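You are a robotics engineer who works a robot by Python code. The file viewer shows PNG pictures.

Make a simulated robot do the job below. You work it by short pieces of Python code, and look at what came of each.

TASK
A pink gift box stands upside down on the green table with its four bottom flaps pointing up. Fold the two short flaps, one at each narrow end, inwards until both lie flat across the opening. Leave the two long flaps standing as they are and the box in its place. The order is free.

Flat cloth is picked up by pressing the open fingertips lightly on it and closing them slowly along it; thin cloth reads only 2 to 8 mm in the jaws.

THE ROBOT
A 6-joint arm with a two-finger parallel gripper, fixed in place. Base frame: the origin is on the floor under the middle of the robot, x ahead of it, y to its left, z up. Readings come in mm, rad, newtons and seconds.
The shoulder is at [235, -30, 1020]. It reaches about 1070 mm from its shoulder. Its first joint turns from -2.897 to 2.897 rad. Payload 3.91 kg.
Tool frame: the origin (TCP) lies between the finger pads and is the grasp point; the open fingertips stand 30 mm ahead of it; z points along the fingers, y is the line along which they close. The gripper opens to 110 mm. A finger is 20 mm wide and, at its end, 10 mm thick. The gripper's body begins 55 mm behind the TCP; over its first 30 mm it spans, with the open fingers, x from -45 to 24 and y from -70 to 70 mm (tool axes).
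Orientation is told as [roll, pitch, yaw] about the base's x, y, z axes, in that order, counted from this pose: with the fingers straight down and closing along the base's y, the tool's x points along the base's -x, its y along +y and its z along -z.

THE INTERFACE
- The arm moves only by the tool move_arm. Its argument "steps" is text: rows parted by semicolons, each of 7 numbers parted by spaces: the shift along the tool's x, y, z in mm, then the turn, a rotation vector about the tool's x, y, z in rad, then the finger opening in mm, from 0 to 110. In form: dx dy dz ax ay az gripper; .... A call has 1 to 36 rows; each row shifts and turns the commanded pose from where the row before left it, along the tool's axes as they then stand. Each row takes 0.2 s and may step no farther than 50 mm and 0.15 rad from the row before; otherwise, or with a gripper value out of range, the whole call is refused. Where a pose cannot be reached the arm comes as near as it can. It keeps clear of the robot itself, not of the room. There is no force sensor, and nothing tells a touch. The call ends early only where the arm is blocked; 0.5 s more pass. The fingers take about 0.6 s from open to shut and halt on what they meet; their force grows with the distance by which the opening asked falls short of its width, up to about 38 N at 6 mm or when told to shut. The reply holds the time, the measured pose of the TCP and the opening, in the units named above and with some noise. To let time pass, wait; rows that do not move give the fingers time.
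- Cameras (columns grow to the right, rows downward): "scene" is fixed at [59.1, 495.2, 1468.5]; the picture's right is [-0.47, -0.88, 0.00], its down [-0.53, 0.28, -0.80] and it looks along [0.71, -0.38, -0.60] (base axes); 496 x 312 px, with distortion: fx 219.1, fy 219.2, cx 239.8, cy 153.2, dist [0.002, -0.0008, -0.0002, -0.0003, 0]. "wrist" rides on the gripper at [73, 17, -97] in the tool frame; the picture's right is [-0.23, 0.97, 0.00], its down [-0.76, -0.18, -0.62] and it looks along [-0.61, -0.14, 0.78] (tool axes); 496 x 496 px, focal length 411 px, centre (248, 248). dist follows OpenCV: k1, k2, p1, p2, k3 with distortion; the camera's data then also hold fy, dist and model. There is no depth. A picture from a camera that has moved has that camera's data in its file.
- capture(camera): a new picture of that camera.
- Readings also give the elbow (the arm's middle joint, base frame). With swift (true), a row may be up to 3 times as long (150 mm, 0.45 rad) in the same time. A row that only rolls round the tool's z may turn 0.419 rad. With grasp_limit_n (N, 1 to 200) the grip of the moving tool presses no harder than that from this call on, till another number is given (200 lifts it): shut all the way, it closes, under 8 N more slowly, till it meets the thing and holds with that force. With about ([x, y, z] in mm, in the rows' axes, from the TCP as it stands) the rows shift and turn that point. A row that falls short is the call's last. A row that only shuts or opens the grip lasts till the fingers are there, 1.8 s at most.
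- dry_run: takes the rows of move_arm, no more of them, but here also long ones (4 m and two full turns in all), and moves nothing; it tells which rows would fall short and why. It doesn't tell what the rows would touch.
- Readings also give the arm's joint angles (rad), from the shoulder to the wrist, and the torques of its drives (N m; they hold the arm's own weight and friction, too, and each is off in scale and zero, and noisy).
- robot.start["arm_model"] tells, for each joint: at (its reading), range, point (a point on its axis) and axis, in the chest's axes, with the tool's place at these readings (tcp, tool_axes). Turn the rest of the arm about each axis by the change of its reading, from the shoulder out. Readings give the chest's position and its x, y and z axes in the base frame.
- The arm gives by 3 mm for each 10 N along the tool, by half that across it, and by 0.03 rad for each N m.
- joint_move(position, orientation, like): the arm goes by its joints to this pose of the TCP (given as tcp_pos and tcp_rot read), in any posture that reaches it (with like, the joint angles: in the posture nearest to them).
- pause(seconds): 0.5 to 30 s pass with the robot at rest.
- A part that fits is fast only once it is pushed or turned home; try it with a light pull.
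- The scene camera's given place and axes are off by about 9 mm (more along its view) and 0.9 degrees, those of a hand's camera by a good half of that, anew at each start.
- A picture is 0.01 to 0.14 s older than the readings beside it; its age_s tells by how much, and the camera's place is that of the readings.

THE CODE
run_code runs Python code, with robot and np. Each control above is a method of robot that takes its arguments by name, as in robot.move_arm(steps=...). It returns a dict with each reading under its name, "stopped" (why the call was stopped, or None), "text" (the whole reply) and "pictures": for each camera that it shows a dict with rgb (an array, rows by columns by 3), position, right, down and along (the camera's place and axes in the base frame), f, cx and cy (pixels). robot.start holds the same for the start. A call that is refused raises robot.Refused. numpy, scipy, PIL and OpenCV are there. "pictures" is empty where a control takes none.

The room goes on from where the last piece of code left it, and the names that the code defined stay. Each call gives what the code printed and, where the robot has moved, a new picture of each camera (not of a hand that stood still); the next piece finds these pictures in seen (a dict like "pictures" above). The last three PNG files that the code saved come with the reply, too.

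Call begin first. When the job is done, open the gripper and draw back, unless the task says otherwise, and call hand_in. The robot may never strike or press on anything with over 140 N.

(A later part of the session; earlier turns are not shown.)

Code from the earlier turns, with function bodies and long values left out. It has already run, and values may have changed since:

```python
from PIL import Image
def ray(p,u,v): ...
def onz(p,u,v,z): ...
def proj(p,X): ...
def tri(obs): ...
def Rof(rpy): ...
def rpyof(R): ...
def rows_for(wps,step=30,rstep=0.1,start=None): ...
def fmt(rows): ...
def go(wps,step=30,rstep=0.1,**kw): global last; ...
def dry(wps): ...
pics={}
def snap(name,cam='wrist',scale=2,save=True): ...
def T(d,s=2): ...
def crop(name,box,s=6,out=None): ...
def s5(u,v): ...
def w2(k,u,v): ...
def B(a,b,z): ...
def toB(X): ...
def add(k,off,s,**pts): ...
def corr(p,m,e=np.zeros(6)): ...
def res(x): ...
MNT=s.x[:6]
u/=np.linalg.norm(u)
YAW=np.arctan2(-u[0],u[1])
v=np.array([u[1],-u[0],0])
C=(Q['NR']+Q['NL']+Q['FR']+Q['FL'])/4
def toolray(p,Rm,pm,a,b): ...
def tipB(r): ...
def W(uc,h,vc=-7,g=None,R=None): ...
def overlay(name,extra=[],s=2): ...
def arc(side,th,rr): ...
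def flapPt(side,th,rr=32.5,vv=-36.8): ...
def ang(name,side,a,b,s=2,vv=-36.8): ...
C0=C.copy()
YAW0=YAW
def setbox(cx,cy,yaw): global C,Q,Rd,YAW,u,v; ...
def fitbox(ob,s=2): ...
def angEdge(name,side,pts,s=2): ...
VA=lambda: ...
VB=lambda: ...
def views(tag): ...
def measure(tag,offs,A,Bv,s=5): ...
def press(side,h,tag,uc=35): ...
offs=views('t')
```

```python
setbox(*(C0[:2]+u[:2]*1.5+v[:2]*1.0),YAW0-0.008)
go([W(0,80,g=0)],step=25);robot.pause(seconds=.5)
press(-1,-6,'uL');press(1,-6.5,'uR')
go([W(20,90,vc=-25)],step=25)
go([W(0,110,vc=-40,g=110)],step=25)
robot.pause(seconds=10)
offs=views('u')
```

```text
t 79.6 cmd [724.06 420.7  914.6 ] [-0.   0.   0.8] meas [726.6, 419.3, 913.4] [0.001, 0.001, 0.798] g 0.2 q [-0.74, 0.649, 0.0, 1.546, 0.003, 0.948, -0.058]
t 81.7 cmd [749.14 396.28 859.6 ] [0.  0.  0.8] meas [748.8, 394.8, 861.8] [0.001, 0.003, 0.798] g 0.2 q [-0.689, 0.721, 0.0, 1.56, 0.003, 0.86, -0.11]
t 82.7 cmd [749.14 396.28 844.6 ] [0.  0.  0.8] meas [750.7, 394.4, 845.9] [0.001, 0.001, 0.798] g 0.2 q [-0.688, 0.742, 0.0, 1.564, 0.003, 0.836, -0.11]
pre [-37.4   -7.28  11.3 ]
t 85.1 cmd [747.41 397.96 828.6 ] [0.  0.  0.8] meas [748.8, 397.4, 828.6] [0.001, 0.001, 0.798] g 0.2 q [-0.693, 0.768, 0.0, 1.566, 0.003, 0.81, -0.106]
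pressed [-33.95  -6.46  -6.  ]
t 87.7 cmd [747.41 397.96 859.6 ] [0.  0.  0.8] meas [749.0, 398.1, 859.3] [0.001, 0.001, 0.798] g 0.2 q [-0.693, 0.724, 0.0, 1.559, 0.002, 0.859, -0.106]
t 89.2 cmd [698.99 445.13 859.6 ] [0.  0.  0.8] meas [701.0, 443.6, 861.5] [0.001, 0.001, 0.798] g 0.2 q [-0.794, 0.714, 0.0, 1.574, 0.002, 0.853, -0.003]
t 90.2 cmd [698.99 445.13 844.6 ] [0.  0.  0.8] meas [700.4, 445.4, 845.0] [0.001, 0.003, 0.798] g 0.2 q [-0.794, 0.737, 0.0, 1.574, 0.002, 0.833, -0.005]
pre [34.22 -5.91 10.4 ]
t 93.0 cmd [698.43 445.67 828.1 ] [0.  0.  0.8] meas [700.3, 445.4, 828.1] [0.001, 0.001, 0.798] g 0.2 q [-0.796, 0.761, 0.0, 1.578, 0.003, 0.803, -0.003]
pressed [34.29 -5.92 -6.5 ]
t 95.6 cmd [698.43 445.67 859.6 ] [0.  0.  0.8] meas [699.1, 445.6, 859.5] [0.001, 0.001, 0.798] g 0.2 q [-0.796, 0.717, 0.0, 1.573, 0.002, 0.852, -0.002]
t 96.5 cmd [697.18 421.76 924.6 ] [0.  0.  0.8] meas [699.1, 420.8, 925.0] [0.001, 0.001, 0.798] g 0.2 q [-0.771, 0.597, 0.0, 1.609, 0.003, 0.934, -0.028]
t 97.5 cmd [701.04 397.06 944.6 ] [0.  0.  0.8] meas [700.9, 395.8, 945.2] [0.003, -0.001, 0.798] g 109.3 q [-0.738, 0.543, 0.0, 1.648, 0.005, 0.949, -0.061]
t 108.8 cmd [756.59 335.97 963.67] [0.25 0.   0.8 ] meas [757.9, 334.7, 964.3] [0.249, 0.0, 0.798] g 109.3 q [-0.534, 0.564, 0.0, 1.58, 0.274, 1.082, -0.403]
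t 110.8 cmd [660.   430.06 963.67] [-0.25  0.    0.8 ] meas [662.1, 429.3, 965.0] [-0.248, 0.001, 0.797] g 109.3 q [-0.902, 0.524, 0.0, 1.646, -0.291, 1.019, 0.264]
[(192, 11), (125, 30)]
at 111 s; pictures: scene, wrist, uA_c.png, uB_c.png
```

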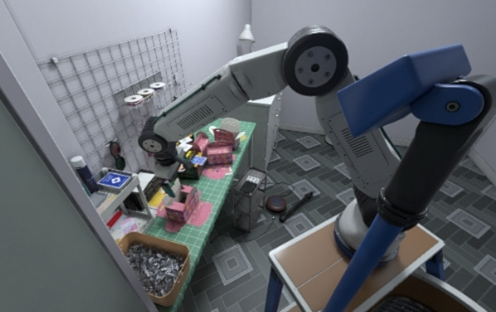

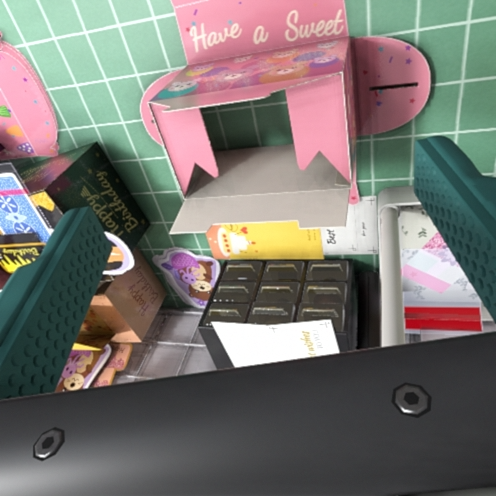

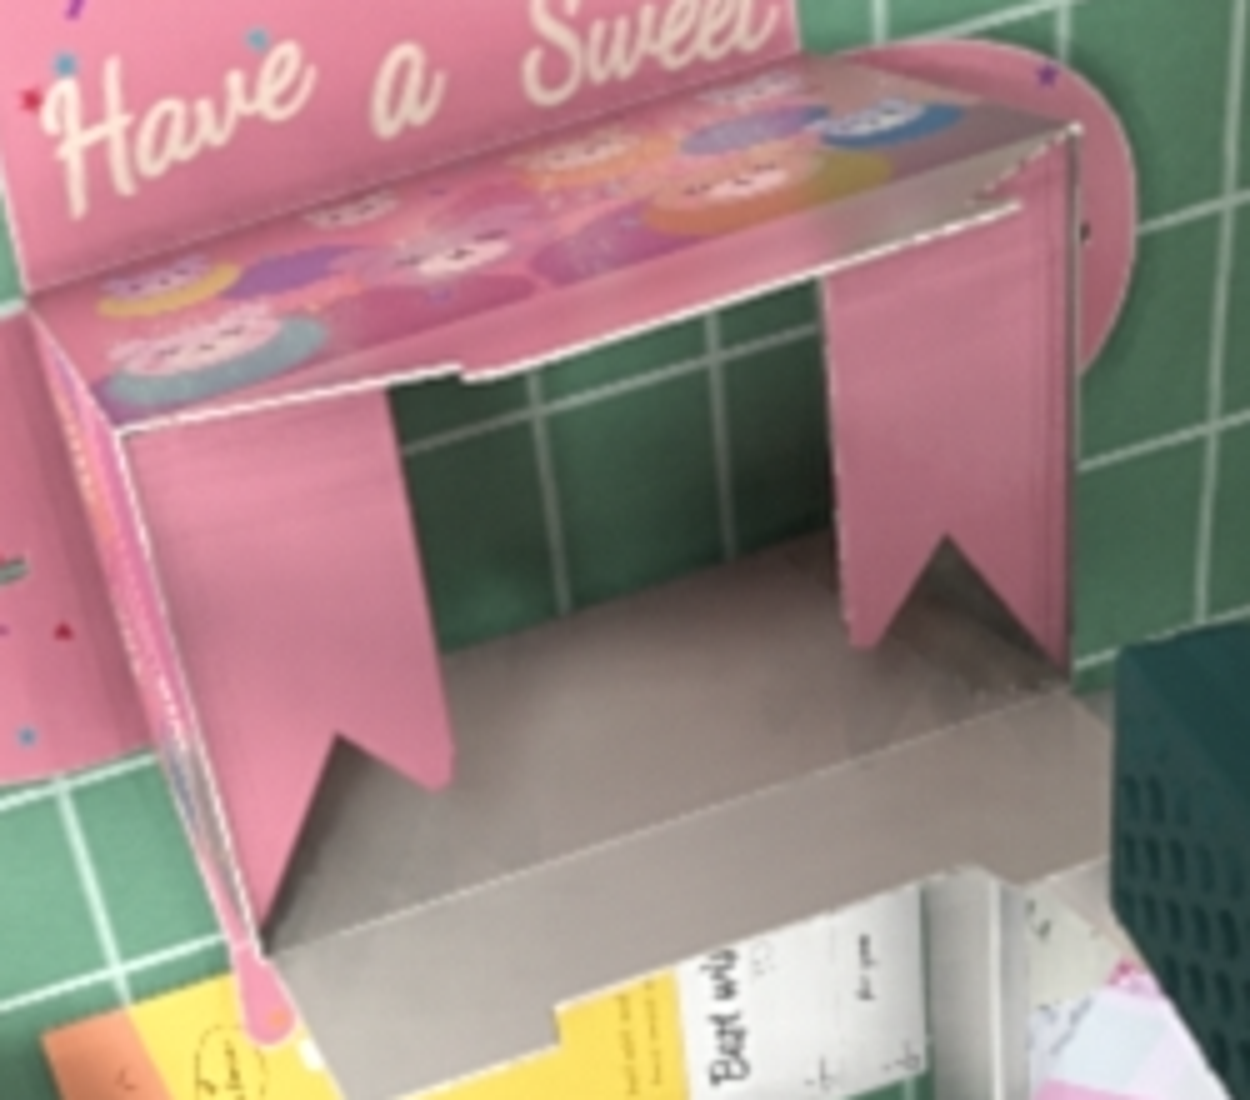

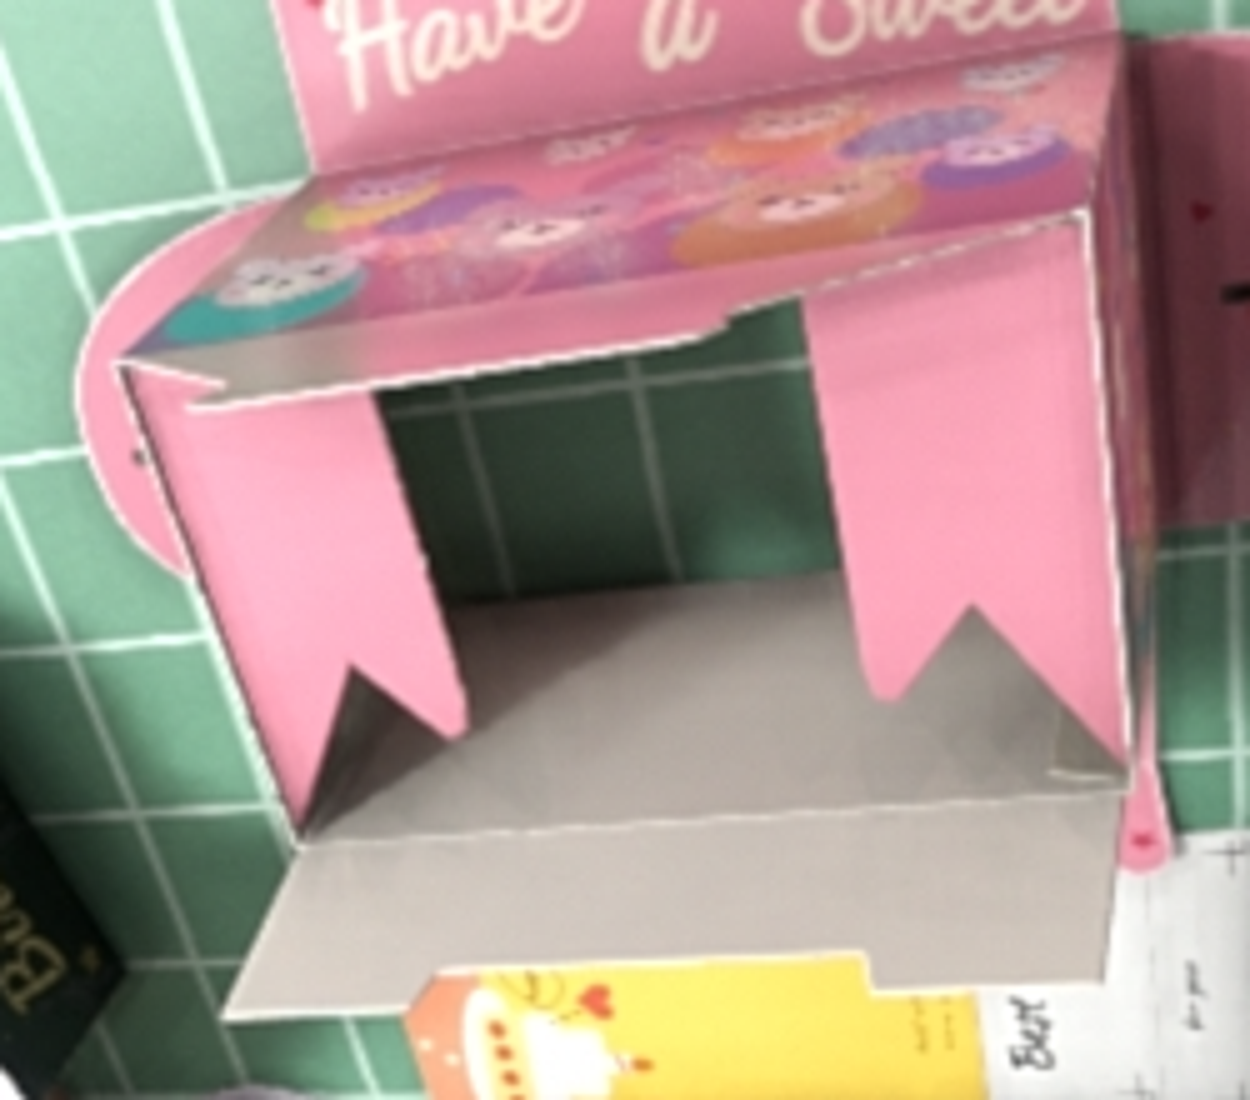

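```python
o=measure('u',offs,dict(NL=(119,433),NR=(1078,127),FL=(265,957),FR=(1072,688),sLk=(338,733),sLf=(441,790),sRk=(946,534),sRf=(864,648),tNL=(464,380),tNR=(1019,205)),
 dict(NL=(119,361),NR=(1084,211),FL=(301,845),FR=(1130,790),sLk=(352,663),sLf=(457,739),sRk=(972,604),sRf=(886,701),tNL=(187,408),tNR=(714,333)))
go([((650,330,1000),Rof([0,0,0.8]),110)],step=25);robot.pause(seconds=3);snap('z',save=False)
Image.fromarray(np.hstack([pics['c']['rgb'],pics['z']['rgb']])).resize((1488,744),Image.BICUBIC).save('z.png')
go([((560,300,1040),Rof([0,0,0.5]),110)],step=25)
```

```text
shift 2.0236787199215973 3.1806355788360343 turn -0.6264599212917573
NL [-64.94 -39.52 802.91]
NR [ 64.89 -39.64 802.72]
FL [-64.75  39.52 803.1 ]
FR [ 64.81  39.64 802.84]
sLk [-46.31   9.45 801.55]
sLf [-33.45  23.44 801.4 ]
sRk [ 45.96   9.72 801.15]
sRf [ 32.39  22.91 801.63]
tNL [-32.28 -47.01 846.34]
tNR [ 30.91 -47.38 847.89]
sLk angle from upright 94.6 dz -1.5
sLf angle from upright 93.0 dz -1.7
 notch to tip 90.7
sRk angle from upright 95.0 dz -1.7
sRf angle from upright 92.1 dz -1.2
 notch to tip 88.0
t 112.7 cmd [ 650.  330. 1000.] [-0.   0.   0.8] meas [649.9, 329.7, 1000.5] [0.0, -0.003, 0.801] g 109.3 q [-0.712, 0.314, 0.0, 1.862, 0.0, 0.96, -0.087]
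t 117.2 cmd [ 560.  300. 1040.] [0.  0.  0.5] meas [559.9, 301.2, 1041.5] [-0.003, -0.004, 0.5] g 109.3 q [-0.794, 0.089, 0.0, 2.054, -0.003, 0.995, 0.297]
at 117 s; pictures: scene, wrist, z.png
```

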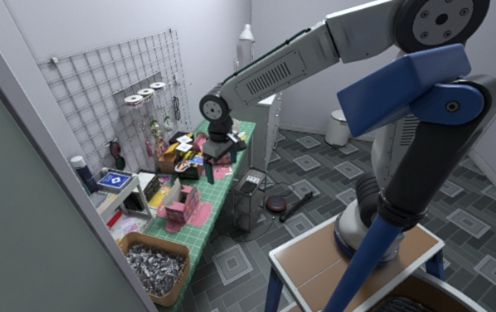

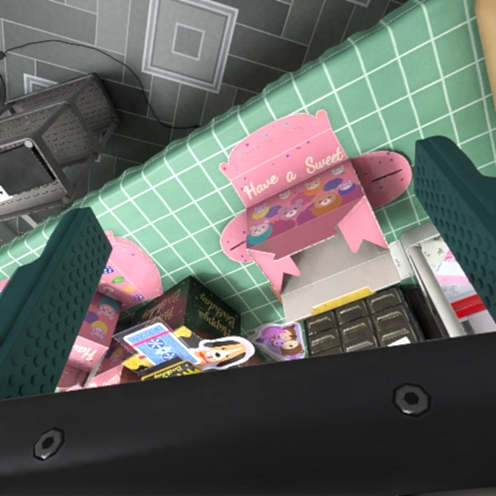

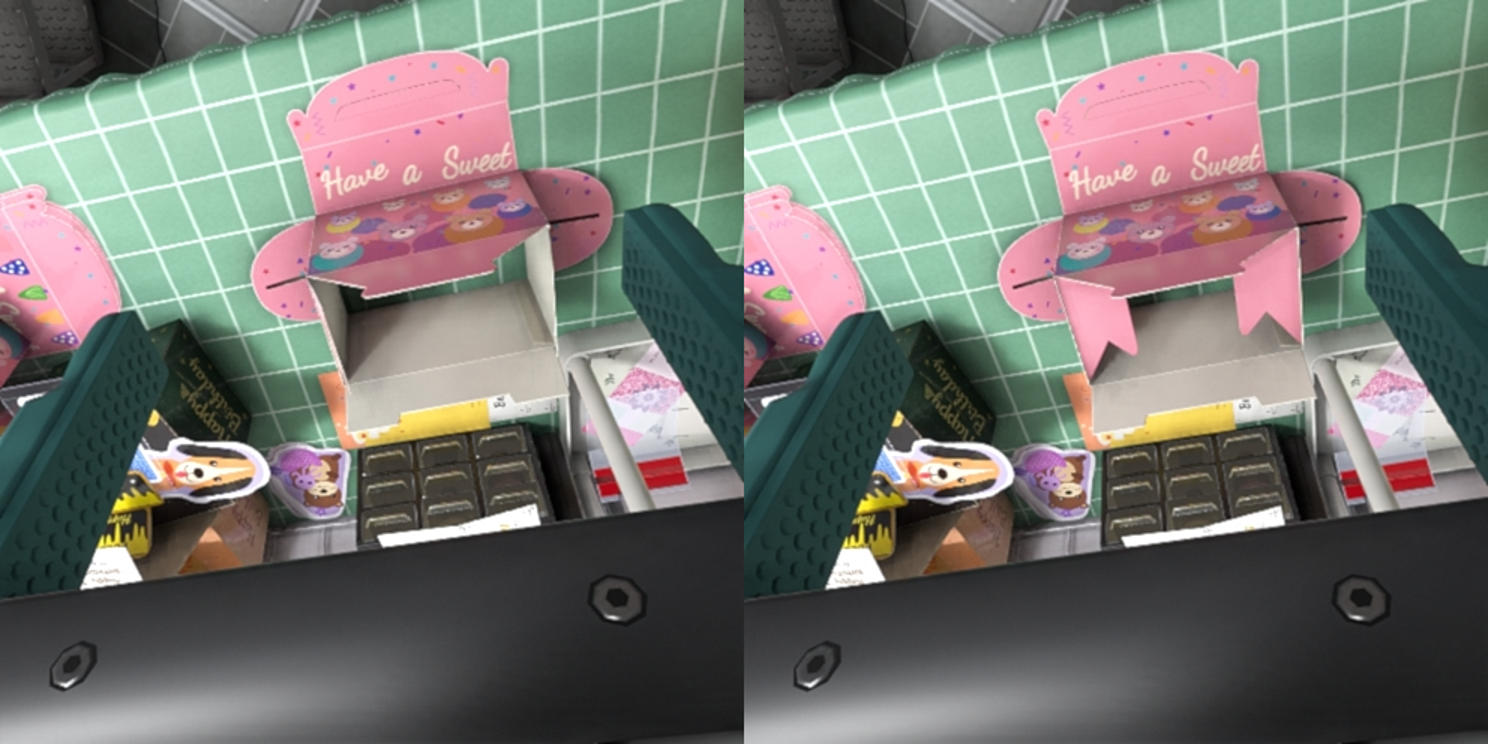

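Request:
hand_in()

```text
Handed in.
```

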